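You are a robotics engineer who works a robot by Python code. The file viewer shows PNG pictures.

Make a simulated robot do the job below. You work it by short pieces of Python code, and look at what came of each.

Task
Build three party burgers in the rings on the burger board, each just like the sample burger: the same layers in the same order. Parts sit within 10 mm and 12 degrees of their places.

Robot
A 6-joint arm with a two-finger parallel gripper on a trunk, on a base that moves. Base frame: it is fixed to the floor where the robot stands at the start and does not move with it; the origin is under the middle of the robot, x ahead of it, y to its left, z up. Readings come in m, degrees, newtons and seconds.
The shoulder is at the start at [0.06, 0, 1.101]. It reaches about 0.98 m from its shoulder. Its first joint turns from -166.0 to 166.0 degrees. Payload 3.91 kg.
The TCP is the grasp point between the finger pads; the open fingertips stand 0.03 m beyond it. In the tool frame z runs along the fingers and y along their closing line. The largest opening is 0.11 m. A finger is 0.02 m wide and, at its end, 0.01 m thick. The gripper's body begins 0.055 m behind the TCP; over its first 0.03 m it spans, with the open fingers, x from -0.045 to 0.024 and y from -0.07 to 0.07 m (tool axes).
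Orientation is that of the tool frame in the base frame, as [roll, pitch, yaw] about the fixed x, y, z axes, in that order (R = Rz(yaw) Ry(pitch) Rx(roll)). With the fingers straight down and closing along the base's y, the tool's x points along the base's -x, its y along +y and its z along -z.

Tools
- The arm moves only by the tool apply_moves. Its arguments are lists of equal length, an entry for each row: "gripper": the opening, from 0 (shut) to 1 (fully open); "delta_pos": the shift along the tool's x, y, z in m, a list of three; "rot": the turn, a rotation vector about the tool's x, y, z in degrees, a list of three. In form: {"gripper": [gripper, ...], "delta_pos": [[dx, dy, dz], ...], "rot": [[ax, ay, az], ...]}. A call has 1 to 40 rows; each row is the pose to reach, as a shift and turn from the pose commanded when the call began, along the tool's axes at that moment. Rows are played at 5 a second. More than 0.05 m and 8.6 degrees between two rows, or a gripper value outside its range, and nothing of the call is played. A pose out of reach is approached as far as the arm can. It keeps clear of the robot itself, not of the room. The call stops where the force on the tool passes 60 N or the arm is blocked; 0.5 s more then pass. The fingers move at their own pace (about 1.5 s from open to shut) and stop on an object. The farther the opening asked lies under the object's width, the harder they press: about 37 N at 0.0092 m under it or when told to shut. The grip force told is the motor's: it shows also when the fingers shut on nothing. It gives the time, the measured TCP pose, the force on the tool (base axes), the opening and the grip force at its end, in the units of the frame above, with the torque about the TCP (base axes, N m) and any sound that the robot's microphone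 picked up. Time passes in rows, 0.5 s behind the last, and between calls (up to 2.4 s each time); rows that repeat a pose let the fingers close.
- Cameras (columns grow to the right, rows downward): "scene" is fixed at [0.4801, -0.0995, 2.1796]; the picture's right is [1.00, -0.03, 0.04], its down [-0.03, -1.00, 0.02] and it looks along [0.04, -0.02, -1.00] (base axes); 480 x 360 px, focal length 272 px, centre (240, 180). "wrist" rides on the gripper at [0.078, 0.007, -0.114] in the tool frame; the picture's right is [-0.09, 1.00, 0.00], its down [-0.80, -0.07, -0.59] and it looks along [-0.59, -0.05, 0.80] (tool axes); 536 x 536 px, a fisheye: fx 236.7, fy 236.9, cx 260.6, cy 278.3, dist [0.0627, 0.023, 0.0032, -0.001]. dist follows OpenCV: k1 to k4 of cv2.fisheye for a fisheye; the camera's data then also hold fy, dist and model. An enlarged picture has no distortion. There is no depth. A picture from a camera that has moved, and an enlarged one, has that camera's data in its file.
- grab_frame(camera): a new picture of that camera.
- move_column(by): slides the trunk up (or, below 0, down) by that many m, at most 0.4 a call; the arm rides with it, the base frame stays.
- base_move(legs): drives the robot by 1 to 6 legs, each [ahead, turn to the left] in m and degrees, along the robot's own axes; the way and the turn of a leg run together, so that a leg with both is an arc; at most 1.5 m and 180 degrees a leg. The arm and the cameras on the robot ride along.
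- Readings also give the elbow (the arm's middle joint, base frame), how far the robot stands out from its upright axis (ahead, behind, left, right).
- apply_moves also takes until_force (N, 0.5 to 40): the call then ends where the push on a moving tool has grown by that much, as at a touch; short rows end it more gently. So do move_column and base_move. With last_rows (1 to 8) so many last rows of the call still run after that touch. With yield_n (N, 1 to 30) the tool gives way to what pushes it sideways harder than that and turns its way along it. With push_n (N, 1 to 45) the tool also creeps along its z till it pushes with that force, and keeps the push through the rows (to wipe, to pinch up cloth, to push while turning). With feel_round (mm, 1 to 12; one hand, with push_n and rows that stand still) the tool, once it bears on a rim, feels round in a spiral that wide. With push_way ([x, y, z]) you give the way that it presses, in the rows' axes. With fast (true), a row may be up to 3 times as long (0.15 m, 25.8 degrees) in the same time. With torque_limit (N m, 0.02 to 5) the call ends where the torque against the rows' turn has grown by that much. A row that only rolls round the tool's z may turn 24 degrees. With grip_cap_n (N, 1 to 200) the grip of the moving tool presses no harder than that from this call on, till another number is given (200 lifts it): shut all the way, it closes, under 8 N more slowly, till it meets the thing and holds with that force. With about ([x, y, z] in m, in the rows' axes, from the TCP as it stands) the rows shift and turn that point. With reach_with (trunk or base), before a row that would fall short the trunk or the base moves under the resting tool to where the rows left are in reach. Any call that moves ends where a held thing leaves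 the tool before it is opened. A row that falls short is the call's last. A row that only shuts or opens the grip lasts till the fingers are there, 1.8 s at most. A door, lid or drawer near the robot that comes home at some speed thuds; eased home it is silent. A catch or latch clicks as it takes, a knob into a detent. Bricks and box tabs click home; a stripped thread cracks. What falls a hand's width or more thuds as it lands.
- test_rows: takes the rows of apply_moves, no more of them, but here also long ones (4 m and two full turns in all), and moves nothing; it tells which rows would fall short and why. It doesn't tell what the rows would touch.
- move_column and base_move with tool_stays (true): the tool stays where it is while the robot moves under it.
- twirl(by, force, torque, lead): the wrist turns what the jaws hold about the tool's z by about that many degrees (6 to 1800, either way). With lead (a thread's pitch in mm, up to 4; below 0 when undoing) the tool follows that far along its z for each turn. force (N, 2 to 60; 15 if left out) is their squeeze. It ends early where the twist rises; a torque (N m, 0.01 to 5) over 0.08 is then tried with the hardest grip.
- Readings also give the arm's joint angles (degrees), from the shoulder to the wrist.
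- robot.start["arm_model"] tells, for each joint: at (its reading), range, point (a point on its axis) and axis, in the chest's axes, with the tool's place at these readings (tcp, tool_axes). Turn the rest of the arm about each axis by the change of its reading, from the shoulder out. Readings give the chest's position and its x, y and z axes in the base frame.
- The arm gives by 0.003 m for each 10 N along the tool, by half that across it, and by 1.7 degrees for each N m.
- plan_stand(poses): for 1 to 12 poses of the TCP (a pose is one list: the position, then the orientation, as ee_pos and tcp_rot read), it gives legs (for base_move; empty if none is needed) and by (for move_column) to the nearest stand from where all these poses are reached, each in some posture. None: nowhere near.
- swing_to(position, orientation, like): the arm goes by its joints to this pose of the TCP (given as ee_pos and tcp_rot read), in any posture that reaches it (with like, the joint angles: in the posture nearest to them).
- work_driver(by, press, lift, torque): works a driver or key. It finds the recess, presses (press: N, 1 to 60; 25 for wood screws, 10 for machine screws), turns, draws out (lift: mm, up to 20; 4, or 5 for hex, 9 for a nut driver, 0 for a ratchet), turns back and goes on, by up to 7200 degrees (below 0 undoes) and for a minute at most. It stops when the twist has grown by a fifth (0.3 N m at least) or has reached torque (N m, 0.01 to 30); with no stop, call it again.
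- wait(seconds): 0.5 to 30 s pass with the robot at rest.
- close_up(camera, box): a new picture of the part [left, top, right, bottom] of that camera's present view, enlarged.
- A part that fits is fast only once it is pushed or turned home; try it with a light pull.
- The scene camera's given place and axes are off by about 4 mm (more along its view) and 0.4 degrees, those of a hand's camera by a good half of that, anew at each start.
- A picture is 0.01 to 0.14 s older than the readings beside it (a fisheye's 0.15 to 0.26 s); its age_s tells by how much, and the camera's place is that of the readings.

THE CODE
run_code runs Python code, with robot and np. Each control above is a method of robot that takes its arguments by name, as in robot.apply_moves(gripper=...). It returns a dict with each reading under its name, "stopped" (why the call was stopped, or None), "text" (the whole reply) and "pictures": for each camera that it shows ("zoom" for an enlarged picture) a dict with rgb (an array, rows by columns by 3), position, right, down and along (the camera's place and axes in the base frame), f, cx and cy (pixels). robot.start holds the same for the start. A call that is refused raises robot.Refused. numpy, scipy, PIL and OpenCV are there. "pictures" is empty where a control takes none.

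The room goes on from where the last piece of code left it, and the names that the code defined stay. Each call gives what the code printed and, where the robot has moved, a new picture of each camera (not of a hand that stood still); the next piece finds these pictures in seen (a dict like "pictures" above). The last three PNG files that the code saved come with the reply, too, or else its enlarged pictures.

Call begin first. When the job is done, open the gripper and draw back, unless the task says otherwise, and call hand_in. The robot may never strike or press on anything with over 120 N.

Request:
begin()

```text
The code runs in /workdir/runs/start0.
clock: 0.0
ee_pos: [0.3412, -0.3359, 1.1499]
tcp_rot: [180.0, 0.0, -180.0]
force: [-0.7, -0.7, -0.2]
wrist_torque: [0.01, 0.03, 0.01]
gripper_width: 0.11
grip_force: 0.1
joint angles: [50.0, 8.0, 0.0, 109.3, 0.0, 62.7, -50.0]
elbow: [0.1184, -0.0687, 1.4936]
trunk travel left (down, up): [-0.526, 0.084]
robot x, y, heading: [-0.0003, 0.001, -0.0]
stands out: [0.398, 0.26, 0.263, 0.407]
chest position: [0.0003, -0.0001, 1.1013]
chest axes: [[1.0, 0.0, 0.0], [0.0, 1.0, 0.0], [0.0, 0.0, 1.0]]
at 0 s; pictures: scene, wrist
```

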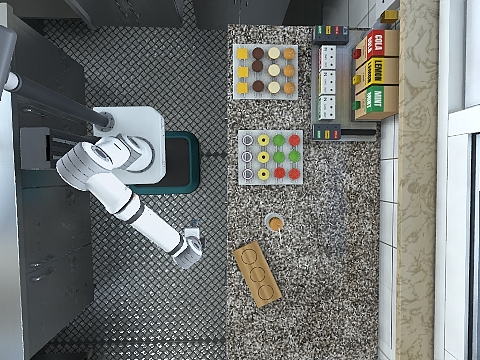

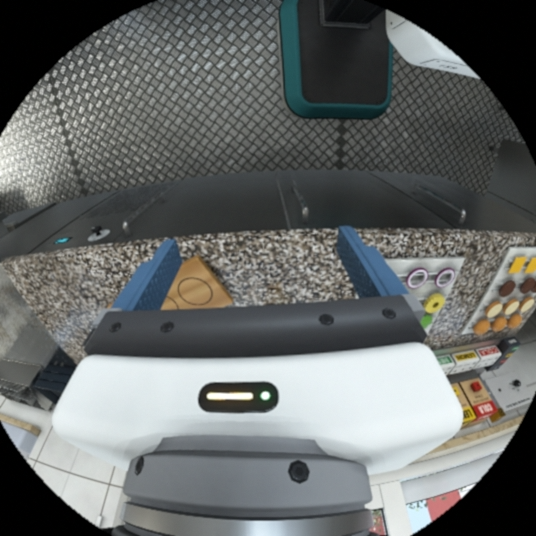

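```python
import json
print(robot.start.keys())
print(json.dumps(robot.start['arm_model'],default=str))
for k,v in robot.start['pictures'].items():
    print(k,{a:b for a,b in v.items() if a!='rgb'})
for b in ([225,35,315,105],[225,120,315,195],[225,200,315,315]):
    r=robot.close_up(camera='scene',box=b)
    print(r['text'])
```

```text
dict_keys(['stopped', 'text', 'clock', 'ee_pos', 'tcp_rot', 'force', 'wrist_torque', 'gripper_width', 'grip_force', 'joint angles', 'elbow', 'trunk travel left (down, up)', 'robot x, y, heading', 'stands out', 'chest position', 'chest axes', 'pictures', 'arm_model'])
{"at": [50.04, 7.99, 0.0, 109.32, -0.01, 62.69, -50.04], "range": [[-164.0, 164.0], [-84.0, 118.0], [0.0, 0.0], [2.0, 147.0], [-164.0, 164.0], [-115.0, 115.0], [-172.0, 172.0]], "point": [[0.06, 0.0, -0.1598], [0.06, 0.0, 0.0002], [0.0707, -0.0128, 0.119], [0.1197, -0.0713, 0.391], [0.1984, -0.1652, 0.3703], [0.3419, -0.3366, 0.2549], [0.3419, -0.3366, 0.1849]], "axis": [[0.0, 0.0, -1.0], [0.7665, 0.6422, 0.0], [0.0, 0.0, 0.0], [0.7665, 0.6422, 0.0], [0.5707, -0.6811, -0.4588], [0.7665, 0.6423, 0.0], [0.0, -0.0001, -1.0]], "slides": [false, false, false, false, false, false, false], "tcp": [0.342, -0.3366, 0.0499], "tool_axes": [[-1.0, 0.0, 0.0], [0.0, 1.0, -0.0001], [0.0, -0.0001, -1.0]]}
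scene {'position': array([ 0.4801, -0.0995,  2.1796]), 'right': array([ 0.999 , -0.0272,  0.0366]), 'down': array([-0.0278, -0.9995,  0.0152]), 'along': array([ 0.0361, -0.0162, -0.9992]), 'f': 272.0, 'cx': 240.0, 'cy': 180.0, 'age_s': 0.105}
wrist {'position': array([ 0.2631, -0.3307,  1.2649]), 'right': array([8.700e-02, 9.962e-01, 9.000e-04]), 'down': array([ 0.8015, -0.0706,  0.5937]), 'along': array([ 0.5915, -0.0509, -0.8046]), 'f': 236.7, 'cx': 260.6, 'cy': 278.3, 'fy': 236.9, 'dist': array([ 0.0627,  0.023 ,  0.0032, -0.001 ]), 'model': 'fisheye', 'age_s': 0.247}
5.14 times; it has an f, cx and cy of its own
4.80 times; it has an f, cx and cy of its own
3.13 times; it has an f, cx and cy of its own
at 0 s; pictures: 002_zoom.png, 003_zoom.png, 004_zoom.png
```

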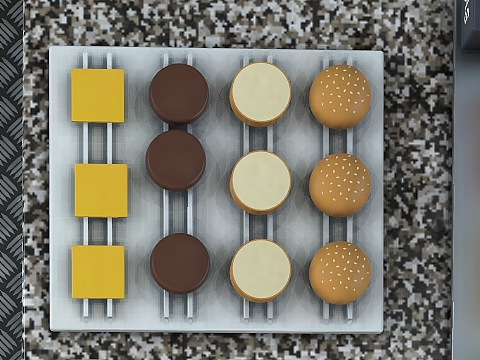

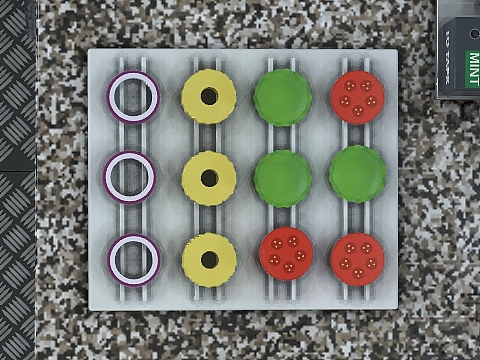

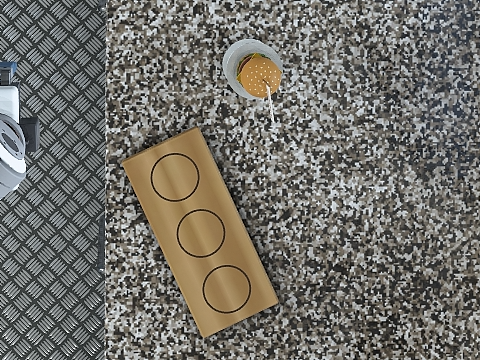

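```python
import cv2
from scipy.spatial.transform import Rotation as Rot
from PIL import Image
np.set_printoptions(precision=4,suppress=True)
def ray(p,u,v):
    if p.get('model')=='fisheye':
        K=np.array([[p['f'],0,p['cx']],[0,p['fy'],p['cy']],[0,0,1]])
        xd=(u-p['cx'])/p['f']; yd=(v-p['cy'])/p['fy']; td=np.hypot(xd,yd); k=p['dist']; t=td
        for i in range(30):
            f=t*(1+k[0]*t**2+k[1]*t**4+k[2]*t**6+k[3]*t**8)-td
            df=1+3*k[0]*t**2+5*k[1]*t**4+7*k[2]*t**6+9*k[3]*t**8
            t-=f/df
        s=np.sin(t)/max(td,1e-9)
        d=xd*s*p['right']+yd*s*p['down']+np.cos(t)*p['along']
    else:
        d=(u-p['cx'])/p['f']*p['right']+(v-p['cy'])/p['f']*p['down']+p['along']
    return d/np.linalg.norm(d)
def hit(p,u,v,z):
    d=ray(p,u,v); o=np.array(p['position']); return o+d*(z-o[2])/d[2]
def proj(p,X):
    d=np.atleast_2d(np.array(X,float))-p['position']
    x=d@p['right']; y=d@p['down']; z=d@p['along']
    if p.get('model')=='fisheye':
        r=np.hypot(x,y); t=np.arctan2(r,z); k=p['dist']
        td=t*(1+k[0]*t**2+k[1]*t**4+k[2]*t**6+k[3]*t**8)
        return np.stack([p['cx']+p['f']*td*x/np.maximum(r,1e-9),p['cy']+p['fy']*td*y/np.maximum(r,1e-9)],-1)
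    return np.stack([p['cx']+p['f']*x/z,p['cy']+p['f']*y/z],-1)
S0=robot.start['pictures']['scene']
for n,(u,v) in dict(sample=(275,223),edge=(228,220),ring1=(249,256),ring3=(266,292),t1=(243,54),t2=(294,174)).items():
    print(n,hit(S0,u,v,0.9))
r=robot.close_up(camera='scene',box=[255,207,295,237]); print(r['text'], r['pictures']['zoom'].keys())
r=robot.close_up(camera='scene',box=[225,235,305,310])
```

```text
sample [ 0.6868 -0.3287  0.9   ]
edge [ 0.4646 -0.3071  0.9   ]
ring1 [ 0.5591 -0.4811  0.9   ]
ring3 [ 0.6355 -0.6561  0.9   ]
t1 [0.5564 0.4685 0.9   ]
t2 [ 0.7832 -0.0989  0.9   ]
12.00 times; it has an f, cx and cy of its own dict_keys(['position', 'right', 'down', 'along', 'f', 'cx', 'cy', 'age_s', 'rgb'])
at 0 s; pictures: 005_zoom.png, 006_zoom.png
```

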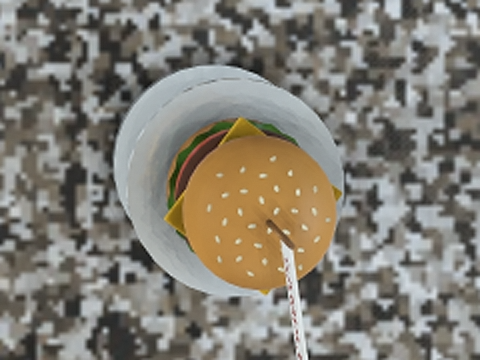

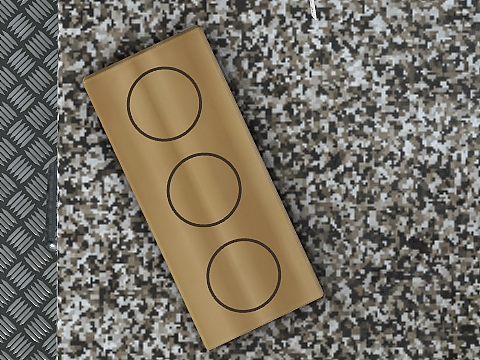

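```python
Zb=r['pictures']['zoom']
def tri(obs):
    A=np.zeros((3,3));b=np.zeros(3)
    for p,u,v in obs:
        d=ray(p,u,v);M=np.eye(3)-np.outer(d,d);A+=M;b+=M@p['position']
    X=np.linalg.solve(A,b)
    return X,[float(np.linalg.norm(np.cross(ray(p,u,v),X-p['position']))) for p,u,v in obs]
W0=robot.start['pictures']['wrist']
print(tri([(Zb,83,79),(W0,197,256)]))
print(tri([(Zb,164,104),(W0,195,291)]))
print(tri([(S0,247.5,174),(W0,418,278)]))
print(tri([(S0,242.5,88),(W0,518,264)]))
r=robot.close_up(camera='wrist',box=[140,220,260,340]); print({a:b for a,b in r['pictures']['zoom'].items() if a!='rgb'}, r['pictures']['zoom']['rgb'].shape)
```

```text
(array([ 0.48  , -0.4661,  0.8837]), [0.004884275240640402, 0.004884275240640278])
(array([ 0.56  , -0.4909,  0.8893]), [0.0033739028491177846, 0.003373902849117657])
(array([ 0.5388, -0.0757,  0.9525]), [0.02674027340661336, 0.0267402734066135])
(array([0.547 , 0.3121, 0.8994]), [0.0031805242353667735, 0.00318052423536663])
{'position': array([ 0.2631, -0.3307,  1.2649]), 'right': array([0.087 , 0.9962, 0.0009]), 'down': array([ 0.8015, -0.0706,  0.5937]), 'along': array([ 0.5915, -0.0509, -0.8046]), 'f': 964.6, 'cx': 538.3, 'cy': 260.1, 'age_s': 0.247} (536, 536, 3)
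at 0 s; pictures: 007_zoom.png
```

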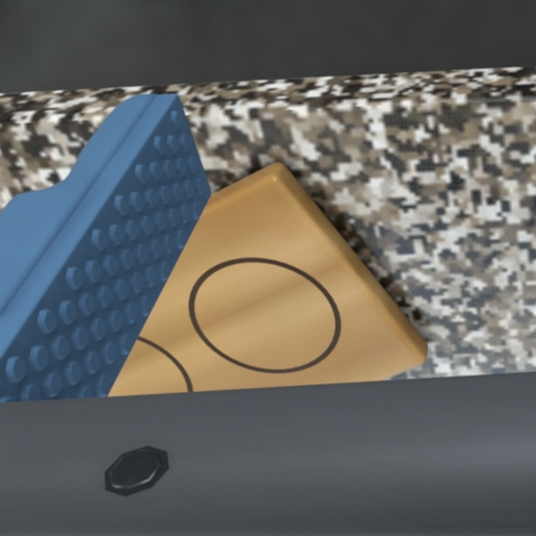

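```python
ST={'last':robot.start,'g':1.0}
def Rm(rpy): return Rot.from_euler('xyz',rpy,degrees=True).as_matrix()
def rpy(R): return Rot.from_matrix(R).as_euler('xyz',degrees=True)
def Rz(a): return Rot.from_euler('z',a,degrees=True).as_matrix()
def Ry(a): return Rot.from_euler('y',a,degrees=True).as_matrix()
def Rx(a): return Rot.from_euler('x',a,degrees=True).as_matrix()
RD=np.diag([-1.,1,-1])
def ori(yaw=0,tilt=0): return Rz(yaw)@Ry(-tilt)@RD
def cur():
    l=ST['last']; return np.array(l['ee_pos'],float),Rm(l['tcp_rot'])
ST['cmd']=cur()
def brief(r,tag=''):
    print(tag,'t',r['clock'],'pos',r['ee_pos'],'rot',r['tcp_rot'],'F',r['force'],'w',r['gripper_width'],'gf',r['grip_force'],'stop',r['stopped'])
def rows_for(way,step=0.04,astep=7.5,hold=0):
    p0,R0=ST['cmd']; p,R=p0,R0; dp=[];ro=[];gs=[]
    for w in way:
        q,Q,g=w
        q=p if q is None else np.array(q,float); Q=R if Q is None else Q
        rv=Rot.from_matrix(R.T@Q).as_rotvec()
        n=int(max(1,np.ceil(np.linalg.norm(q-p)/step),np.ceil(np.degrees(np.linalg.norm(rv))/astep)))
        for i in range(1,n+1):
            pi=p+(q-p)*i/n; Ri=R@Rot.from_rotvec(rv*i/n).as_matrix()
            dp.append((R0.T@(pi-p0)).tolist()); ro.append(Rot.from_matrix(R0.T@Ri).as_rotvec(degrees=True).tolist()); gs.append(float(g))
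        p,R=q,Q
    for i in range(hold):
        dp.append(dp[-1]);ro.append(ro[-1]);gs.append(gs[-1])
    return dict(gripper=gs,delta_pos=dp,rot=ro),(p,R)
def path(way,step=0.04,astep=7.5,hold=0,quiet=False,**kw):
    rows,end=rows_for(way,step,astep,hold)
    r=robot.apply_moves(**rows,**kw); ST['last']=r; ST['g']=rows['gripper'][-1]
    if r['stopped'] or np.linalg.norm(np.array(r['ee_pos'])-end[0])>0.004 or 'push_n' in kw:
        ST['cmd']=(cur()[0],end[1] if np.degrees(Rot.from_matrix(cur()[1].T@end[1]).magnitude())<1.0 else cur()[1])
        if not quiet: print('NOTE:',r['text'])
    else: ST['cmd']=end
    if not quiet: brief(r)
    return r
def go(p=None,R=None,g=None,**kw):
    return path([(p,R,ST['g'] if g is None else g)],**kw)
def test(p,R):
    rows,_=rows_for([(p,R,ST['g'])]); r=robot.test_rows(**rows); print(r['text'])
test([0.54,-0.33,1.04],ori(0,60))
```

```text
every row is in reach
at 0 s; pictures: scene, wrist
```

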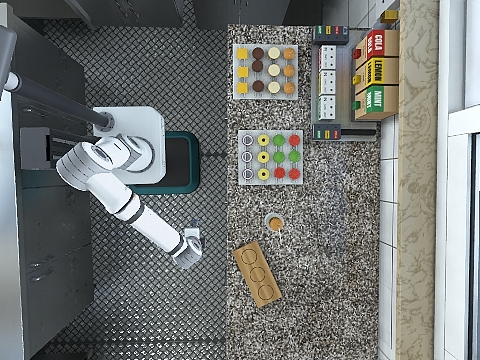

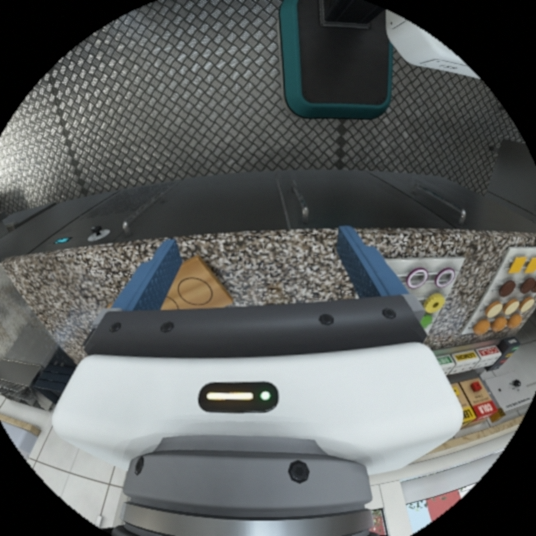

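```python
r=go([0.54,-0.33,1.06],ori(0,60),hold=2); print(r['text'])
W1=r['pictures']['wrist']
```

```text
t 2.4 pos [0.5408, -0.3314, 1.0605] rot [179.5, 60.1, 179.8] F [0.3, 0.0, -0.7] w 0.11 gf 0.0 stop None
clock: 2.4
ee_pos: [0.5408, -0.3314, 1.0605]
tcp_rot: [179.5, 60.1, 179.8]
force: [0.3, 0.0, -0.7]
mean force: [0.56, 0.32, 0.19]
wrist_torque: [0.0, -0.01, 0.01]
gripper_width: 0.11
grip_force: 0.0
joint angles: [47.7, 25.5, 0.0, 119.6, 106.6, 42.2, -140.6]
elbow: [0.1996, -0.153, 1.4474]
joints allow a turn about the tool's z of: [310.0, -30.0]
trunk travel left (down, up): [-0.526, 0.084]
robot x, y, heading: [-0.0003, 0.001, -0.0]
stands out: [0.571, 0.26, 0.263, 0.402]
chest position: [0.0007, -0.0003, 1.1013]
chest axes: [[1.0, 0.0, -0.0004], [0.0, 1.0, 0.0002], [0.0004, -0.0002, 1.0]]
Traceback (most recent call last):
  File "code5", line 2, in <module>
    W1=r['pictures']['wrist']
       ~~~~~~~~~~~~~^^^^^^^^^
KeyError: 'wrist'
at 2 s; pictures: scene, wrist
```

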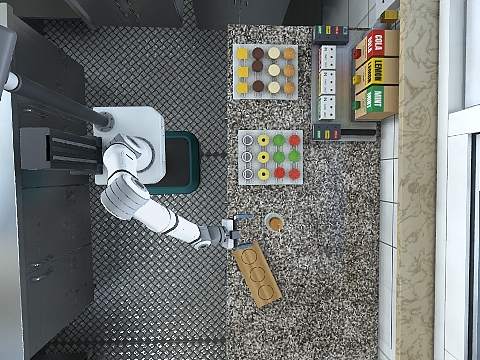

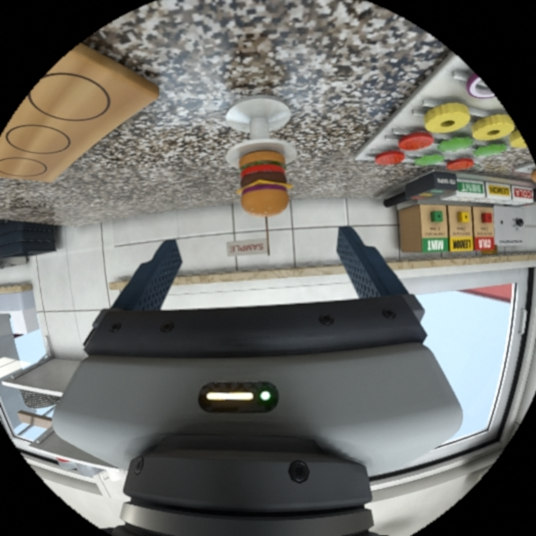

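```python
W1=seen['wrist']
def zoom(cam,box): return robot.close_up(camera=cam,box=[int(round(b)) for b in box])['pictures']['zoom']
def save(p,name,flip=False,s=1):
    im=p['rgb'] if isinstance(p,dict) else p
    if flip: im=im[::-1,::-1]
    im=Image.fromarray(np.ascontiguousarray(im))
    if s!=1: im=im.resize((int(im.width*s),int(im.height*s)),Image.LANCZOS)
    im.save(name)
Z1=zoom('wrist',[218,135,308,225]); save(Z1,'a.png',True,2)
print({a:b for a,b in Z1.items() if a!='rgb'})
```

```text
{'position': array([ 0.4018, -0.3249,  1.0507]), 'right': array([0.0427, 0.9959, 0.0789]), 'down': array([-0.1152, -0.0735,  0.9906]), 'along': array([ 0.9924, -0.0514,  0.1116]), 'f': 1191.3, 'cx': 254.1, 'cy': 807.4, 'age_s': 0.239}
at 2 s; pictures: a.png
```

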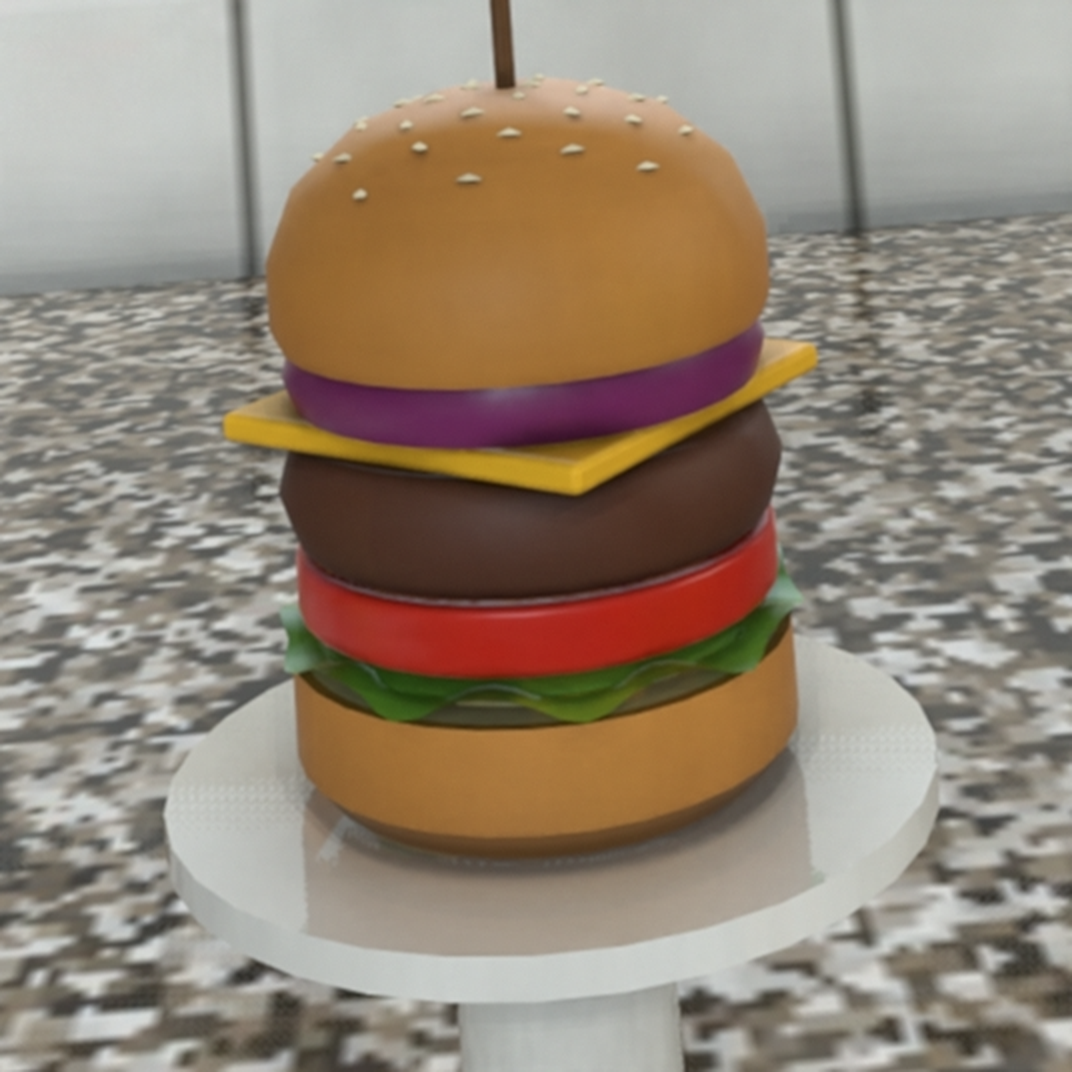

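```python
def grab(cam='wrist'): return robot.grab_frame(camera=cam)['pictures'][cam]
r=go([0.57,-0.33,0.995],ori(0,60),hold=2)
W2=grab()
c=proj(W2,[0.68,-0.328,0.97])[0]; print(c)
Z2=zoom('wrist',[c[0]-50,c[1]-50,c[0]+50,c[1]+50]); save(Z2,'a.png',True,2)
```

```text
t 3.6 pos [0.5694, -0.3299, 0.9967] rot [179.5, 60.1, 179.8] F [-0.4, -0.5, -0.1] w 0.11 gf 0.0 stop None
[265.9455 235.3242]
at 4 s; pictures: scene, wrist, a.png
```

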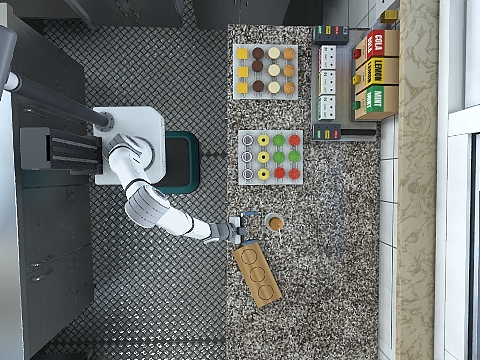

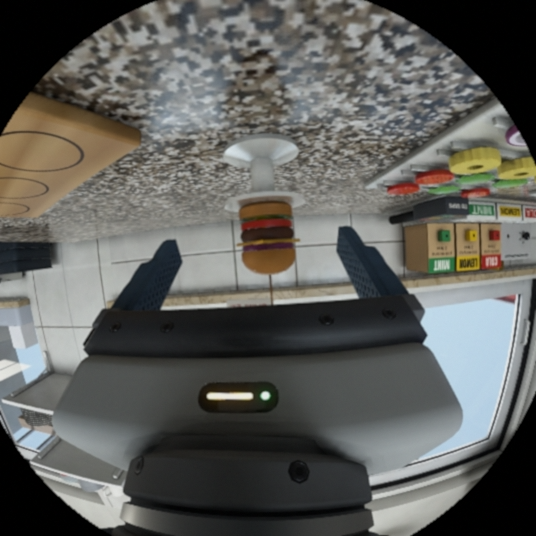

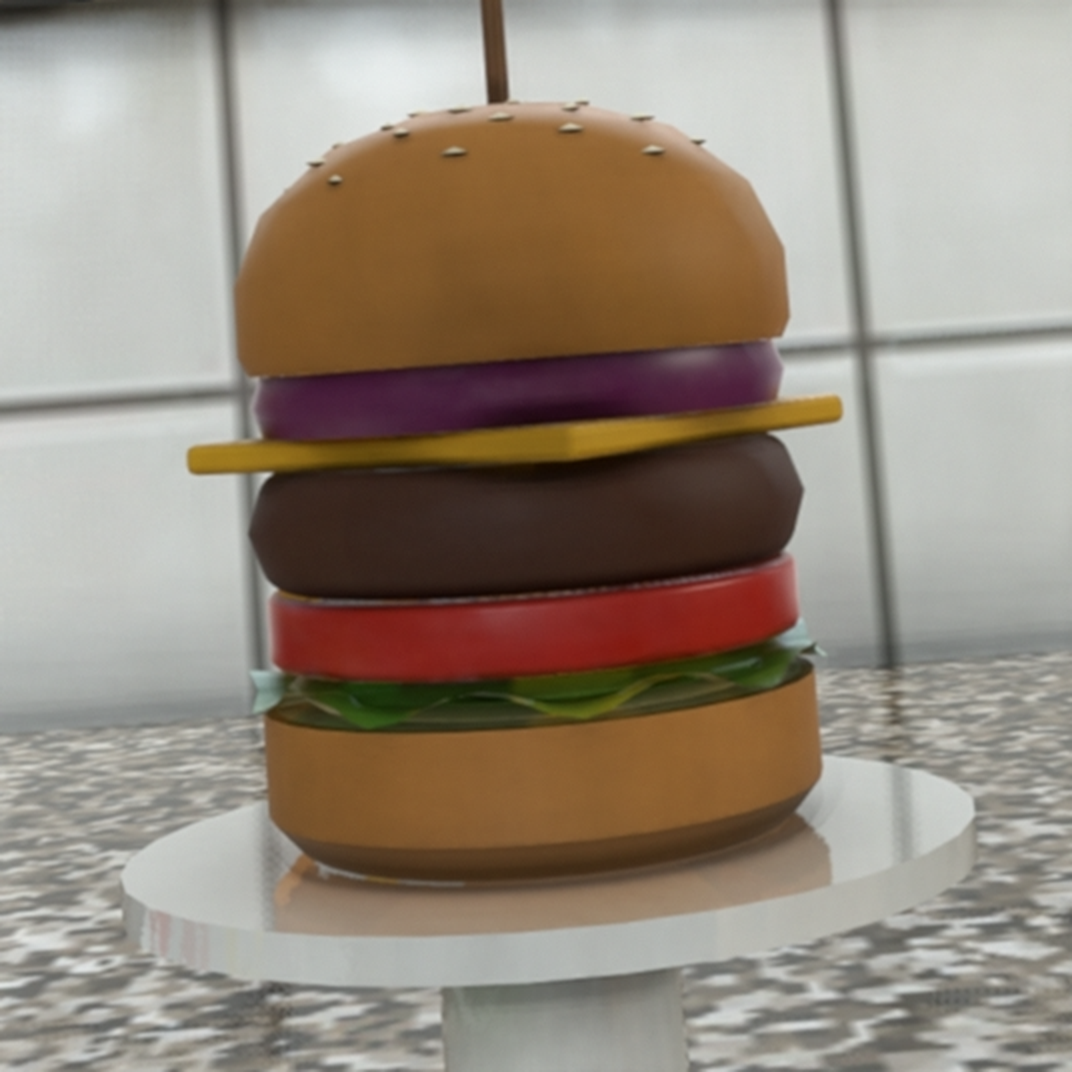

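```python
def fl(u,v,s=2,n=536): return (n-1-((u+.5)/s-.5), n-1-((v+.5)/s-.5))
cs=[]
for a,b in [((224,428),(188,461)),((578,478),(570,441)),((817,354),(843,408))]:
    X,e=tri([(Z1,*fl(*a)),(Z2,*fl(*b))]); print(X,e); cs.append(X)
cs=np.array(cs); C=(cs[0]+cs[2])/2; print(C,np.linalg.norm(cs[0]-cs[2]),np.linalg.norm(cs[0]-cs[1]),np.linalg.norm(cs[2]-cs[1]), np.degrees(np.arctan2(*(cs[0]-cs[2])[1::-1])))
def onx(p,u,v,x):
    d=ray(p,u,v);o=p['position'];return o+d*(x-o[0])/d[0]
for n,a,b in [('topbun',(237,330),(790,290)),('onion',(254,408),(783,370)),('patty',(249,533),(803,490)),('tomato',(270,635),(797,590)),('lettuce',(251,690),(825,645)),('bun',(267,760),(819,720))]:
    A=onx(Z2,*fl(*a),C[0]);B=onx(Z2,*fl(*b),C[0]);print(n,np.linalg.norm(A-B),(A+B)/2)
print('top',onx(Z2,*fl(510,101),C[0]))
for n,a,rr in [('bun bottom',(545,882),.021),('bun chamfer',(545,847),.025),('bun top',(540,727),.025),('tom bot',(538,676),.024),('tom top',(535,598),.024),('cheese bot',(570,460),.03),('cheese top',(570,423),.03),('onion top',(520,361),.024)]:
    print(n,onx(Z2,*fl(*a),C[0]-rr))
```

```text
[ 0.672  -0.2938  0.9779] [7.023013692916151e-05, 7.02301369292083e-05]
[ 0.6432 -0.3308  0.9779] [0.00023019277374536918, 0.00023019277374541715]
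[ 0.6812 -0.3601  0.9775] [1.902521344754722e-05, 1.9025213447663876e-05]
[ 0.6766 -0.327   0.9777] 0.06697027612708484 0.04687987610711387 0.04802803251580879 97.8982185656435
topbun 0.05629622192474835 [ 0.6766 -0.327   0.9902]
onion 0.053651311578770136 [ 0.6766 -0.3269  0.9822]
patty 0.05588698814665432 [ 0.6766 -0.3267  0.97  ]
tomato 0.05294490286807469 [ 0.6766 -0.3267  0.96  ]
lettuce 0.05749360018386893 [ 0.6766 -0.3267  0.9546]
bun 0.055085137785437346 [ 0.6766 -0.3266  0.9475]
top [ 0.6766 -0.3281  1.0115]
bun bottom [ 0.6556 -0.3255  0.9383]
bun chamfer [ 0.6516 -0.3257  0.9422]
bun top [ 0.6516 -0.3261  0.9526]
tom bot [ 0.6526 -0.3263  0.9569]
tom top [ 0.6526 -0.3266  0.9638]
cheese bot [ 0.6466 -0.3305  0.9761]
cheese top [ 0.6466 -0.3308  0.9794]
onion top [ 0.6526 -0.3269  0.9851]
at 4 s; pictures: none, as the robot has not moved
```

```python
r=path([([0.50,-0.33,1.10],ori(0,50),1),([0.48,-0.2,1.15],ori(0,0),1)],hold=1)
print(r['text'])
P=[list(hit(S0,290,54,0.91))+[180,0,180],list(hit(S0,266,292,0.89))+[180,0,180],list(hit(S0,248,174,0.9))+[180,0,180]]
for p in P: p[2]=0.93
P2=[p[:2]+[1.07]+p[3:] for p in P]
print(np.array(P))
print(robot.plan_stand(poses=[[float(x) for x in p] for p in P+P2])['text'])
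```

```text
t 6.4 pos [0.48, -0.2, 1.1494] rot [180.0, -0.3, -179.9] F [-0.5, 0.2, -0.3] w 0.11 gf 0.0 stop None
clock: 6.4
ee_pos: [0.48, -0.2, 1.1494]
tcp_rot: [180.0, -0.3, -179.9]
force: [-0.5, 0.2, -0.3]
wrist_torque: [0.03, 0.01, -0.02]
gripper_width: 0.11
grip_force: 0.0
joint angles: [25.4, 11.7, 0.0, 104.6, -0.1, 63.8, -25.4]
elbow: [0.165, -0.0514, 1.4842]
joints allow a turn about the tool's z of: [190.0, -140.0]
trunk travel left (down, up): [-0.526, 0.084]
robot x, y, heading: [-0.0003, 0.001, -0.0]
stands out: [0.535, 0.26, 0.263, 0.27]
chest position: [0.0003, 0.0001, 1.1013]
chest axes: [[1.0, 0.0, 0.0], [0.0, 1.0, -0.0001], [0.0, 0.0001, 1.0]]
[[  0.7756   0.4617   0.93   180.       0.     180.    ]
 [  0.6367  -0.6604   0.93   180.       0.     180.    ]
 [  0.5648  -0.093    0.93   180.       0.     180.    ]]
legs: None
by: None
at 6 s; pictures: scene, wrist
```

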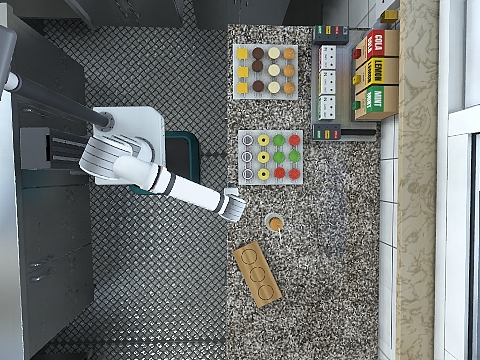

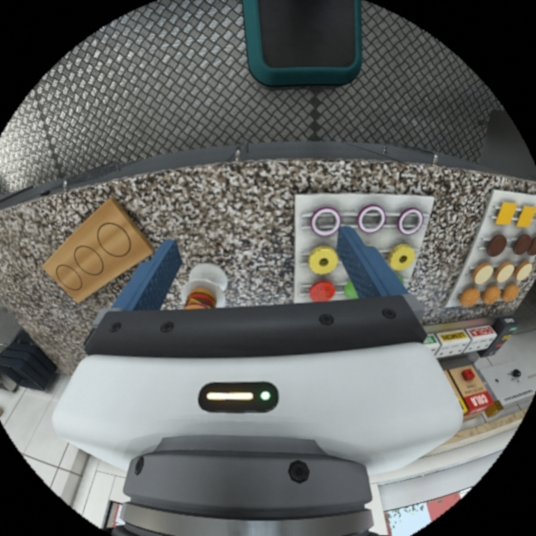

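```python
W3=seen['wrist']; S3=seen['scene']
print('ring3',tri([(W3,69,277),(Zb,244,275)]))
print('ring1',tri([(W3,114,240),(W0,195,291)]), tri([(W3,114,240),(W1,69,95)]))
print('bun',tri([(W3,510,293),(S0,290,54)]))
print('base front',hit(W3,305,86,0.05),hit(W3,305,86,0.2),hit(W3,305,70,0.28))
print('cab',hit(W3,290,142,0.0),hit(W3,290,142,0.1),'edge',hit(W3,290,161,0.875))
save(zoom('wrist',[200,60,380,240]),'a.png')
for P_ in ([0.776,0.462,0.93],[0.637,-0.66,0.93],[0.637,-0.66,1.0]):
    print(robot.plan_stand(poses=[P_+[180,0,180]])['text'])
print(robot.plan_stand(poses=[[0.776,0.462,0.94,180,0,180],[0.637,-0.66,0.96,180,0,180]])['text'])
```

```text
ring3 (array([ 0.6333, -0.6613,  0.894 ]), [0.0024065073712384202, 0.002406507371238608])
ring1 (array([ 0.5608, -0.4949,  0.8886]), [0.0001214210323669974, 0.00012142103236686021]) (array([ 0.5625, -0.4977,  0.8849]), [0.0003074131633348476, 0.0003074131633348051])
bun (array([0.7734, 0.4626, 0.9106]), [0.002368607505281598, 0.002368607505281889])
base front [0.2412 0.0192 0.05  ] [ 0.2612 -0.0072  0.2   ] [ 0.2134 -0.0185  0.28  ]
cab [ 0.5027 -0.0573  0.    ] [ 0.4949 -0.0681  0.1   ] edge [ 0.4636 -0.1533  0.875 ]
legs: [[0.0, 56.3], [0.2704, 0.0], [0.0, -56.3]]
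by: 0.0
legs: [[0.0, -56.3], [0.2704, 0.0], [0.0, 56.3]]
by: 0.0
legs: [[0.0, -56.3], [0.2704, 0.0], [0.0, 56.3]]
by: 0.0
legs: None
by: None
at 6 s; pictures: scene, wrist, a.png
```

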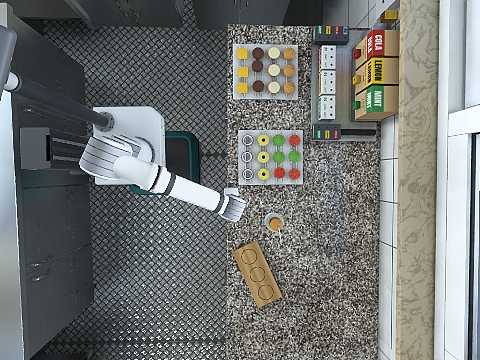

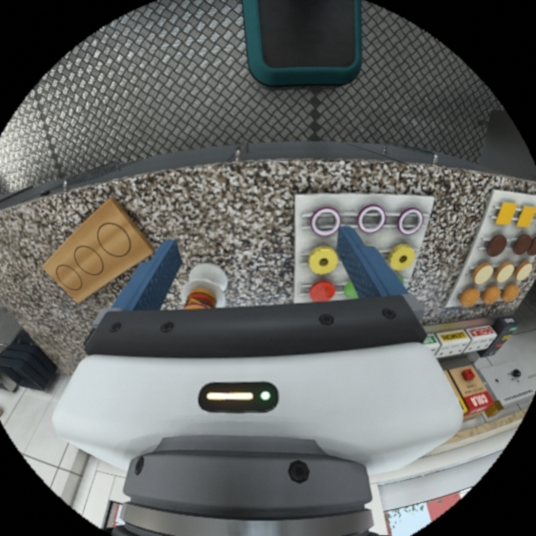

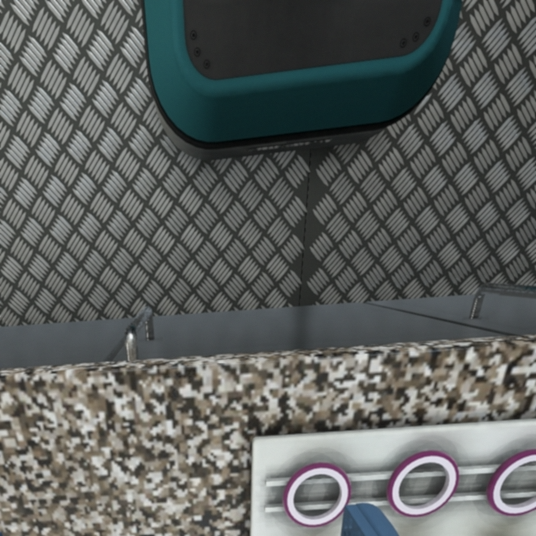

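```python
go([0.45,0.03,1.17],ori(0,0))
r=robot.base_move(legs=[[0,-22],[0.12,0],[0,22],[0.06,0]]); print(r['text'])
ST['last']=r; ST['cmd']=cur()
```

```text
t 8.0 pos [0.451, 0.028, 1.172] rot [-179.8, -0.1, 180.0] F [0.9, -0.9, -0.3] w 0.11 gf 0.0 stop None
clock: 12.4
ee_pos: [0.6219, -0.0057, 1.1714]
tcp_rot: [180.0, -0.1, -178.6]
force: [-0.6, -0.3, 0.1]
wrist_torque: [0.01, -0.02, 0.0]
gripper_width: 0.11
grip_force: 0.1
joint angles: [-4.2, 0.8, 0.0, 114.7, 0.0, 64.6, 4.1]
elbow: [0.272, -0.0359, 1.4986]
trunk travel left (down, up): [-0.526, 0.084]
robot x, y, heading: [0.1719, -0.0456, 1.6]
stands out: [0.496, 0.26, 0.263, 0.263]
chest position: [0.1713, -0.0444, 1.1017]
chest axes: [[0.9997, 0.0237, 0.0008], [-0.0237, 0.9997, -0.0002], [-0.0008, 0.0001, 1.0]]
at 12 s; pictures: scene, wrist
```

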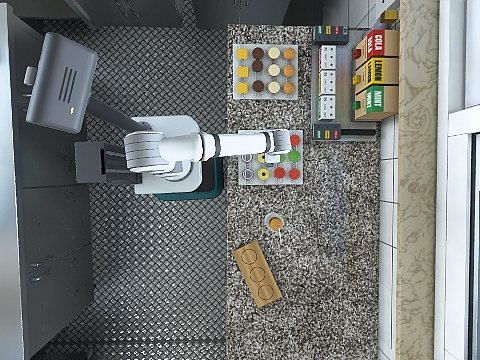

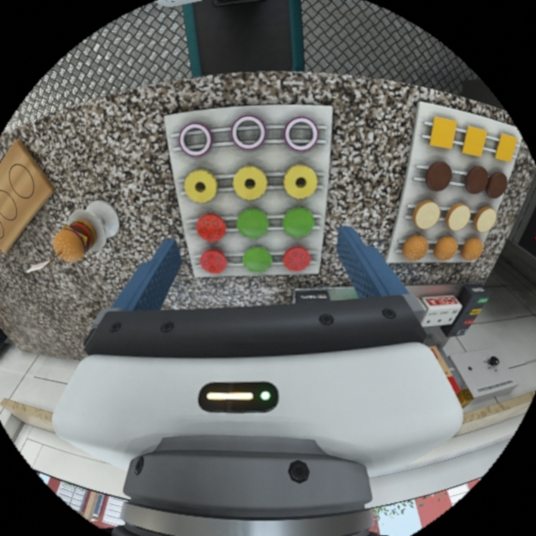

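```python
V=[]
def view(p,R,box=None,g=None):
    go(p,R,g=g,hold=3)
    w=grab(); d=dict(w=w,pose=cur(),z=None)
    if box is not None: d['z']=zoom('wrist',box)
    V.append(d); return d
view([0.70,-0.02,1.08],ori(0,0),[130,20,390,280])
view([0.66,-0.02,1.08],ori(90,0),[130,20,390,280])
view([0.66,-0.02,1.08],ori(45,0),[130,20,390,280])
view([0.66,-0.02,1.08],ori(-90,0),[130,20,390,280])
view([0.62,-0.02,1.02],ori(0,20),[130,20,390,280])
save(V[0]['z'],'a.png',s=1.5);save(V[1]['w'],'b.png');save(V[4]['z'],'c.png',s=1.5)
```

```text
t 13.9 pos [0.7008, -0.0179, 1.0775] rot [179.9, -0.2, 179.8] F [0.4, 0.1, -0.4] w 0.11 gf 0.1 stop None
 t 17.0 pos [0.6618, -0.0197, 1.0788] rot [-179.9, -0.2, -90.2] F [-0.1, -1.1, -0.6] w 0.11 gf 0.1 stop None
 t 18.9 pos [0.6608, -0.0202, 1.0785] rot [-180.0, -0.2, -135.0] F [0.0, -0.2, 0.7] w 0.11 gf 0.1 stop None
 t 23.2 pos [0.6622, -0.0188, 1.0793] rot [-179.9, -0.1, 89.7] F [-0.4, 0.3, -0.6] w 0.11 gf 0.1 stop None
 t 26.5 pos [0.6215, -0.0208, 1.0195] rot [-179.8, 20.0, -179.9] F [-0.2, 0.0, 0.2] w 0.11 gf 0.0 stop None
at 27 s; pictures: scene, wrist, a.png, b.png, c.png
```

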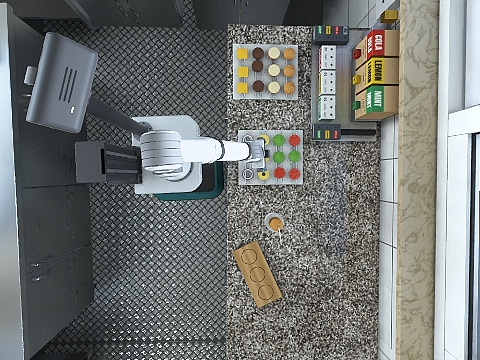

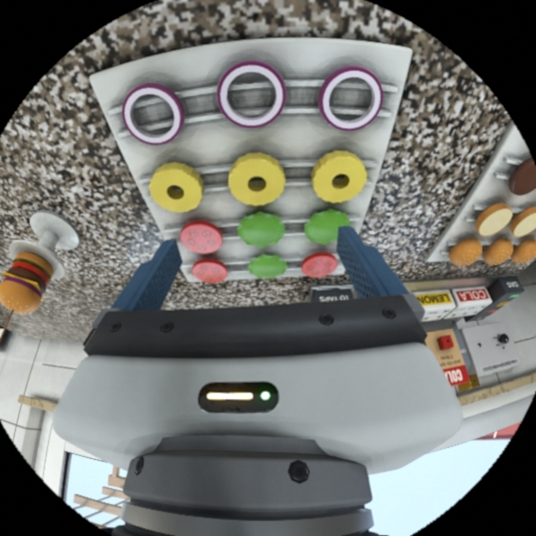

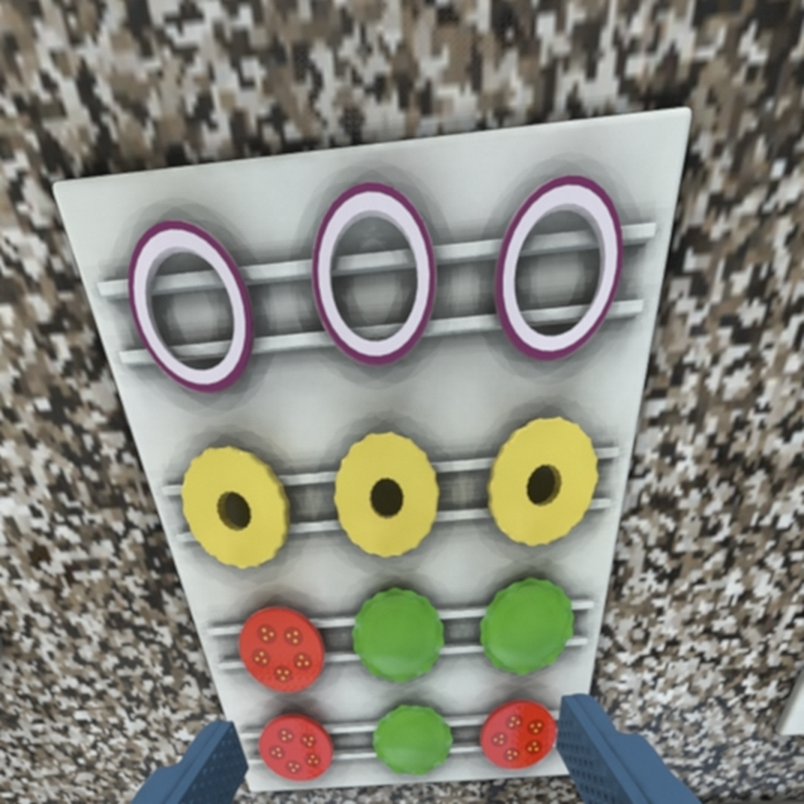

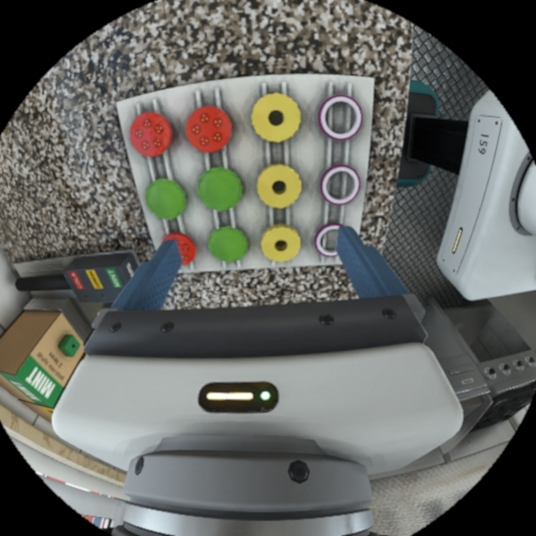

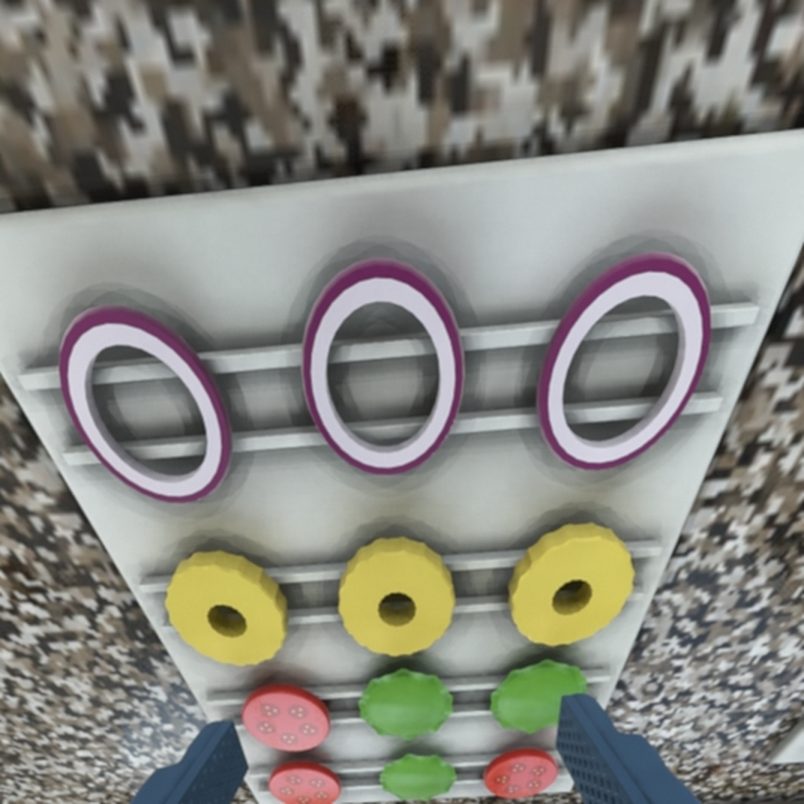

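```python
from scipy.optimize import least_squares
def ortho(p,z,cx,cy,half,res):
    hx,hy=(half,half) if np.isscalar(half) else half
    xs=np.arange(cx-hx,cx+hx,res); ys=np.arange(cy+hy,cy-hy,-res)
    X,Y=np.meshgrid(xs,ys); P=np.stack([X.ravel(),Y.ravel(),np.full(X.size,z)],-1)
    uv=proj(p,P).reshape(*X.shape,2).astype(np.float32)
    return cv2.remap(p['rgb'],uv[...,0],uv[...,1],cv2.INTER_CUBIC),uv,(xs,ys)
def rays(p,uv):
    uv=np.atleast_2d(uv)
    if p.get('model')=='fisheye':
        xd=(uv[:,0]-p['cx'])/p['f']; yd=(uv[:,1]-p['cy'])/p['fy']; td=np.hypot(xd,yd); k=p['dist']; t=td.copy()
        for i in range(8):
            t-=(t*(1+k[0]*t**2+k[1]*t**4+k[2]*t**6+k[3]*t**8)-td)/(1+3*k[0]*t**2+5*k[1]*t**4+7*k[2]*t**6+9*k[3]*t**8)
        s=np.sin(t)/np.maximum(td,1e-9); c=np.stack([xd*s,yd*s,np.cos(t)],-1)
    else:
        c=np.stack([(uv[:,0]-p['cx'])/p['f'],(uv[:,1]-p['cy'])/p['f'],np.ones(len(uv))],-1)
    d=c@np.array([p['right'],p['down'],p['along']]); return d/np.linalg.norm(d,axis=1,keepdims=True)
sift=cv2.SIFT_create(4000)
def feats(w,cx,cy,z=0.875):
    im,uv,(xs,ys)=ortho(w,z,cx,cy,0.26,0.001)
    X,Y=np.meshgrid(xs,ys)
    m=(uv[...,1]<235)&(np.hypot(uv[...,0]-261,uv[...,1]-278)<255)&(X>0.475)&(X<0.85)
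    m&=~((X>0.50)&(X<0.85)&(Y>-0.17)&(Y<0.14))&~((X>0.49)&(Y>0.23)&(Y<0.54))
    k,d=sift.detectAndCompute(cv2.cvtColor(im,cv2.COLOR_RGB2GRAY),m.astype(np.uint8))
    P=np.array([[xs[0]+a.pt[0]*0.001,ys[0]-a.pt[1]*0.001,z] for a in k])
    return P,proj(w,P),d
F=[feats(v['w'],0.66,-0.02) for v in V]
M=[]
bf=cv2.BFMatcher()
for i in range(len(V)):
    for j in range(i+1,len(V)):
        ms=[a for a,b in bf.knnMatch(F[i][2],F[j][2],k=2) if a.distance<0.75*b.distance and np.linalg.norm(F[i][0][a.queryIdx]-F[j][0][a.trainIdx])<0.015]
        if len(ms)>5:
            a=[m.queryIdx for m in ms];b=[m.trainIdx for m in ms]
            M.append((i,j,F[i][1][a],F[j][1][b])); print(i,j,len(ms),np.median(F[i][0][a]-F[j][0][b],0))
def corr(p,c):
    q=dict(p); A=np.array([p['right'],p['down'],p['along']]).T
    U,_,Vt=np.linalg.svd(A);A=U@Vt
    B=A@Rot.from_rotvec(c[3:6]).as_matrix()
    q['position']=p['position']+A@c[:3]; q['right'],q['down'],q['along']=B.T
    return q
def hits(p,uv,z):
    d=rays(p,uv);o=p['position'];return o+d*((z-o[2])/d[:,2])[:,None]
def res(c):
    ws=[corr(v['w'],c) for v in V]
    return np.concatenate([(hits(ws[i],a,c[6])-hits(ws[j],b,c[6]))[:,:2].ravel()*1000 for i,j,a,b in M]+[c[:3]/0.003,c[3:6]/0.005])
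s=least_squares(res,[0,0,0,0,0,0,0.875],loss='soft_l1',f_scale=0.5,x_scale=0.001)
print(s.x[:3]*1000,np.degrees(s.x[3:6]),s.x[6],np.median(abs(s.fun)))
```

```text
0 1 136 [-0.0022 -0.0015  0.    ]
0 2 286 [-0.0043 -0.0016  0.    ]
0 3 153 [ 0.0003 -0.0008  0.    ]
0 4 530 [-0.0026  0.0001  0.    ]
1 2 286 [-0.002   0.0001  0.    ]
1 3 60 [ 0.0021 -0.0003  0.    ]
1 4 120 [-0.0001  0.0023  0.    ]
2 3 129 [ 0.0033 -0.0003  0.    ]
2 4 228 [0.0021 0.0022 0.    ]
3 4 112 [-0.0035 -0.0004  0.    ]
[ 2.207  -3.744   8.4881] [-0.0446  0.0385 -0.3819] 0.8774849917508543 0.6485157926503227
at 27 s; pictures: none, as the robot has not moved
```

```python
FV=[]
go([0.60,-0.02,1.05],ori(0,0))
for g in (1.0,0.6,0.0):
    r=go(g=g,hold=6)
    z=zoom('wrist',[155,160,365,370]); FV.append((z,cur(),r['gripper_width'],grab()))
    im=cv2.resize(z['rgb'],None,fx=2,fy=2,interpolation=cv2.INTER_CUBIC)
    p,R=cur(); w=r['gripper_width']/2
    for sx in (-1,1):
        for sy in (-1,1):
            for t in (0,0.01):
                u=proj(z,p+R@[0.01*sx,sy*(w+t),0.03])[0]
                cv2.circle(im,(int(u[0]*2+.5),int(u[1]*2+.5)),3,(255,0,0),-1)
    save(im,'f%d.png'%len(FV))
```

```text
t 27.6 pos [0.6003, -0.0209, 1.0501] rot [179.8, 0.0, -179.9] F [0.7, -0.6, 0.2] w 0.11 gf 0.0 stop None
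 t 29.1 pos [0.6014, -0.0202, 1.0502] rot [179.8, 0.1, -179.9] F [0.0, -0.3, -0.4] w 0.11 gf 0.0 stop None
 t 31.5 pos [0.6015, -0.0197, 1.0505] rot [179.8, 0.1, -179.9] F [0.4, 0.0, -0.3] w 0.0665 gf 0.0 stop None
 t 33.9 pos [0.6017, -0.0196, 1.05] rot [179.8, 0.1, -179.9] F [0.6, 0.1, -0.1] w 0.0 gf 29.1 stop None
at 34 s; pictures: scene, wrist, f1.png, f2.png, f3.png
```

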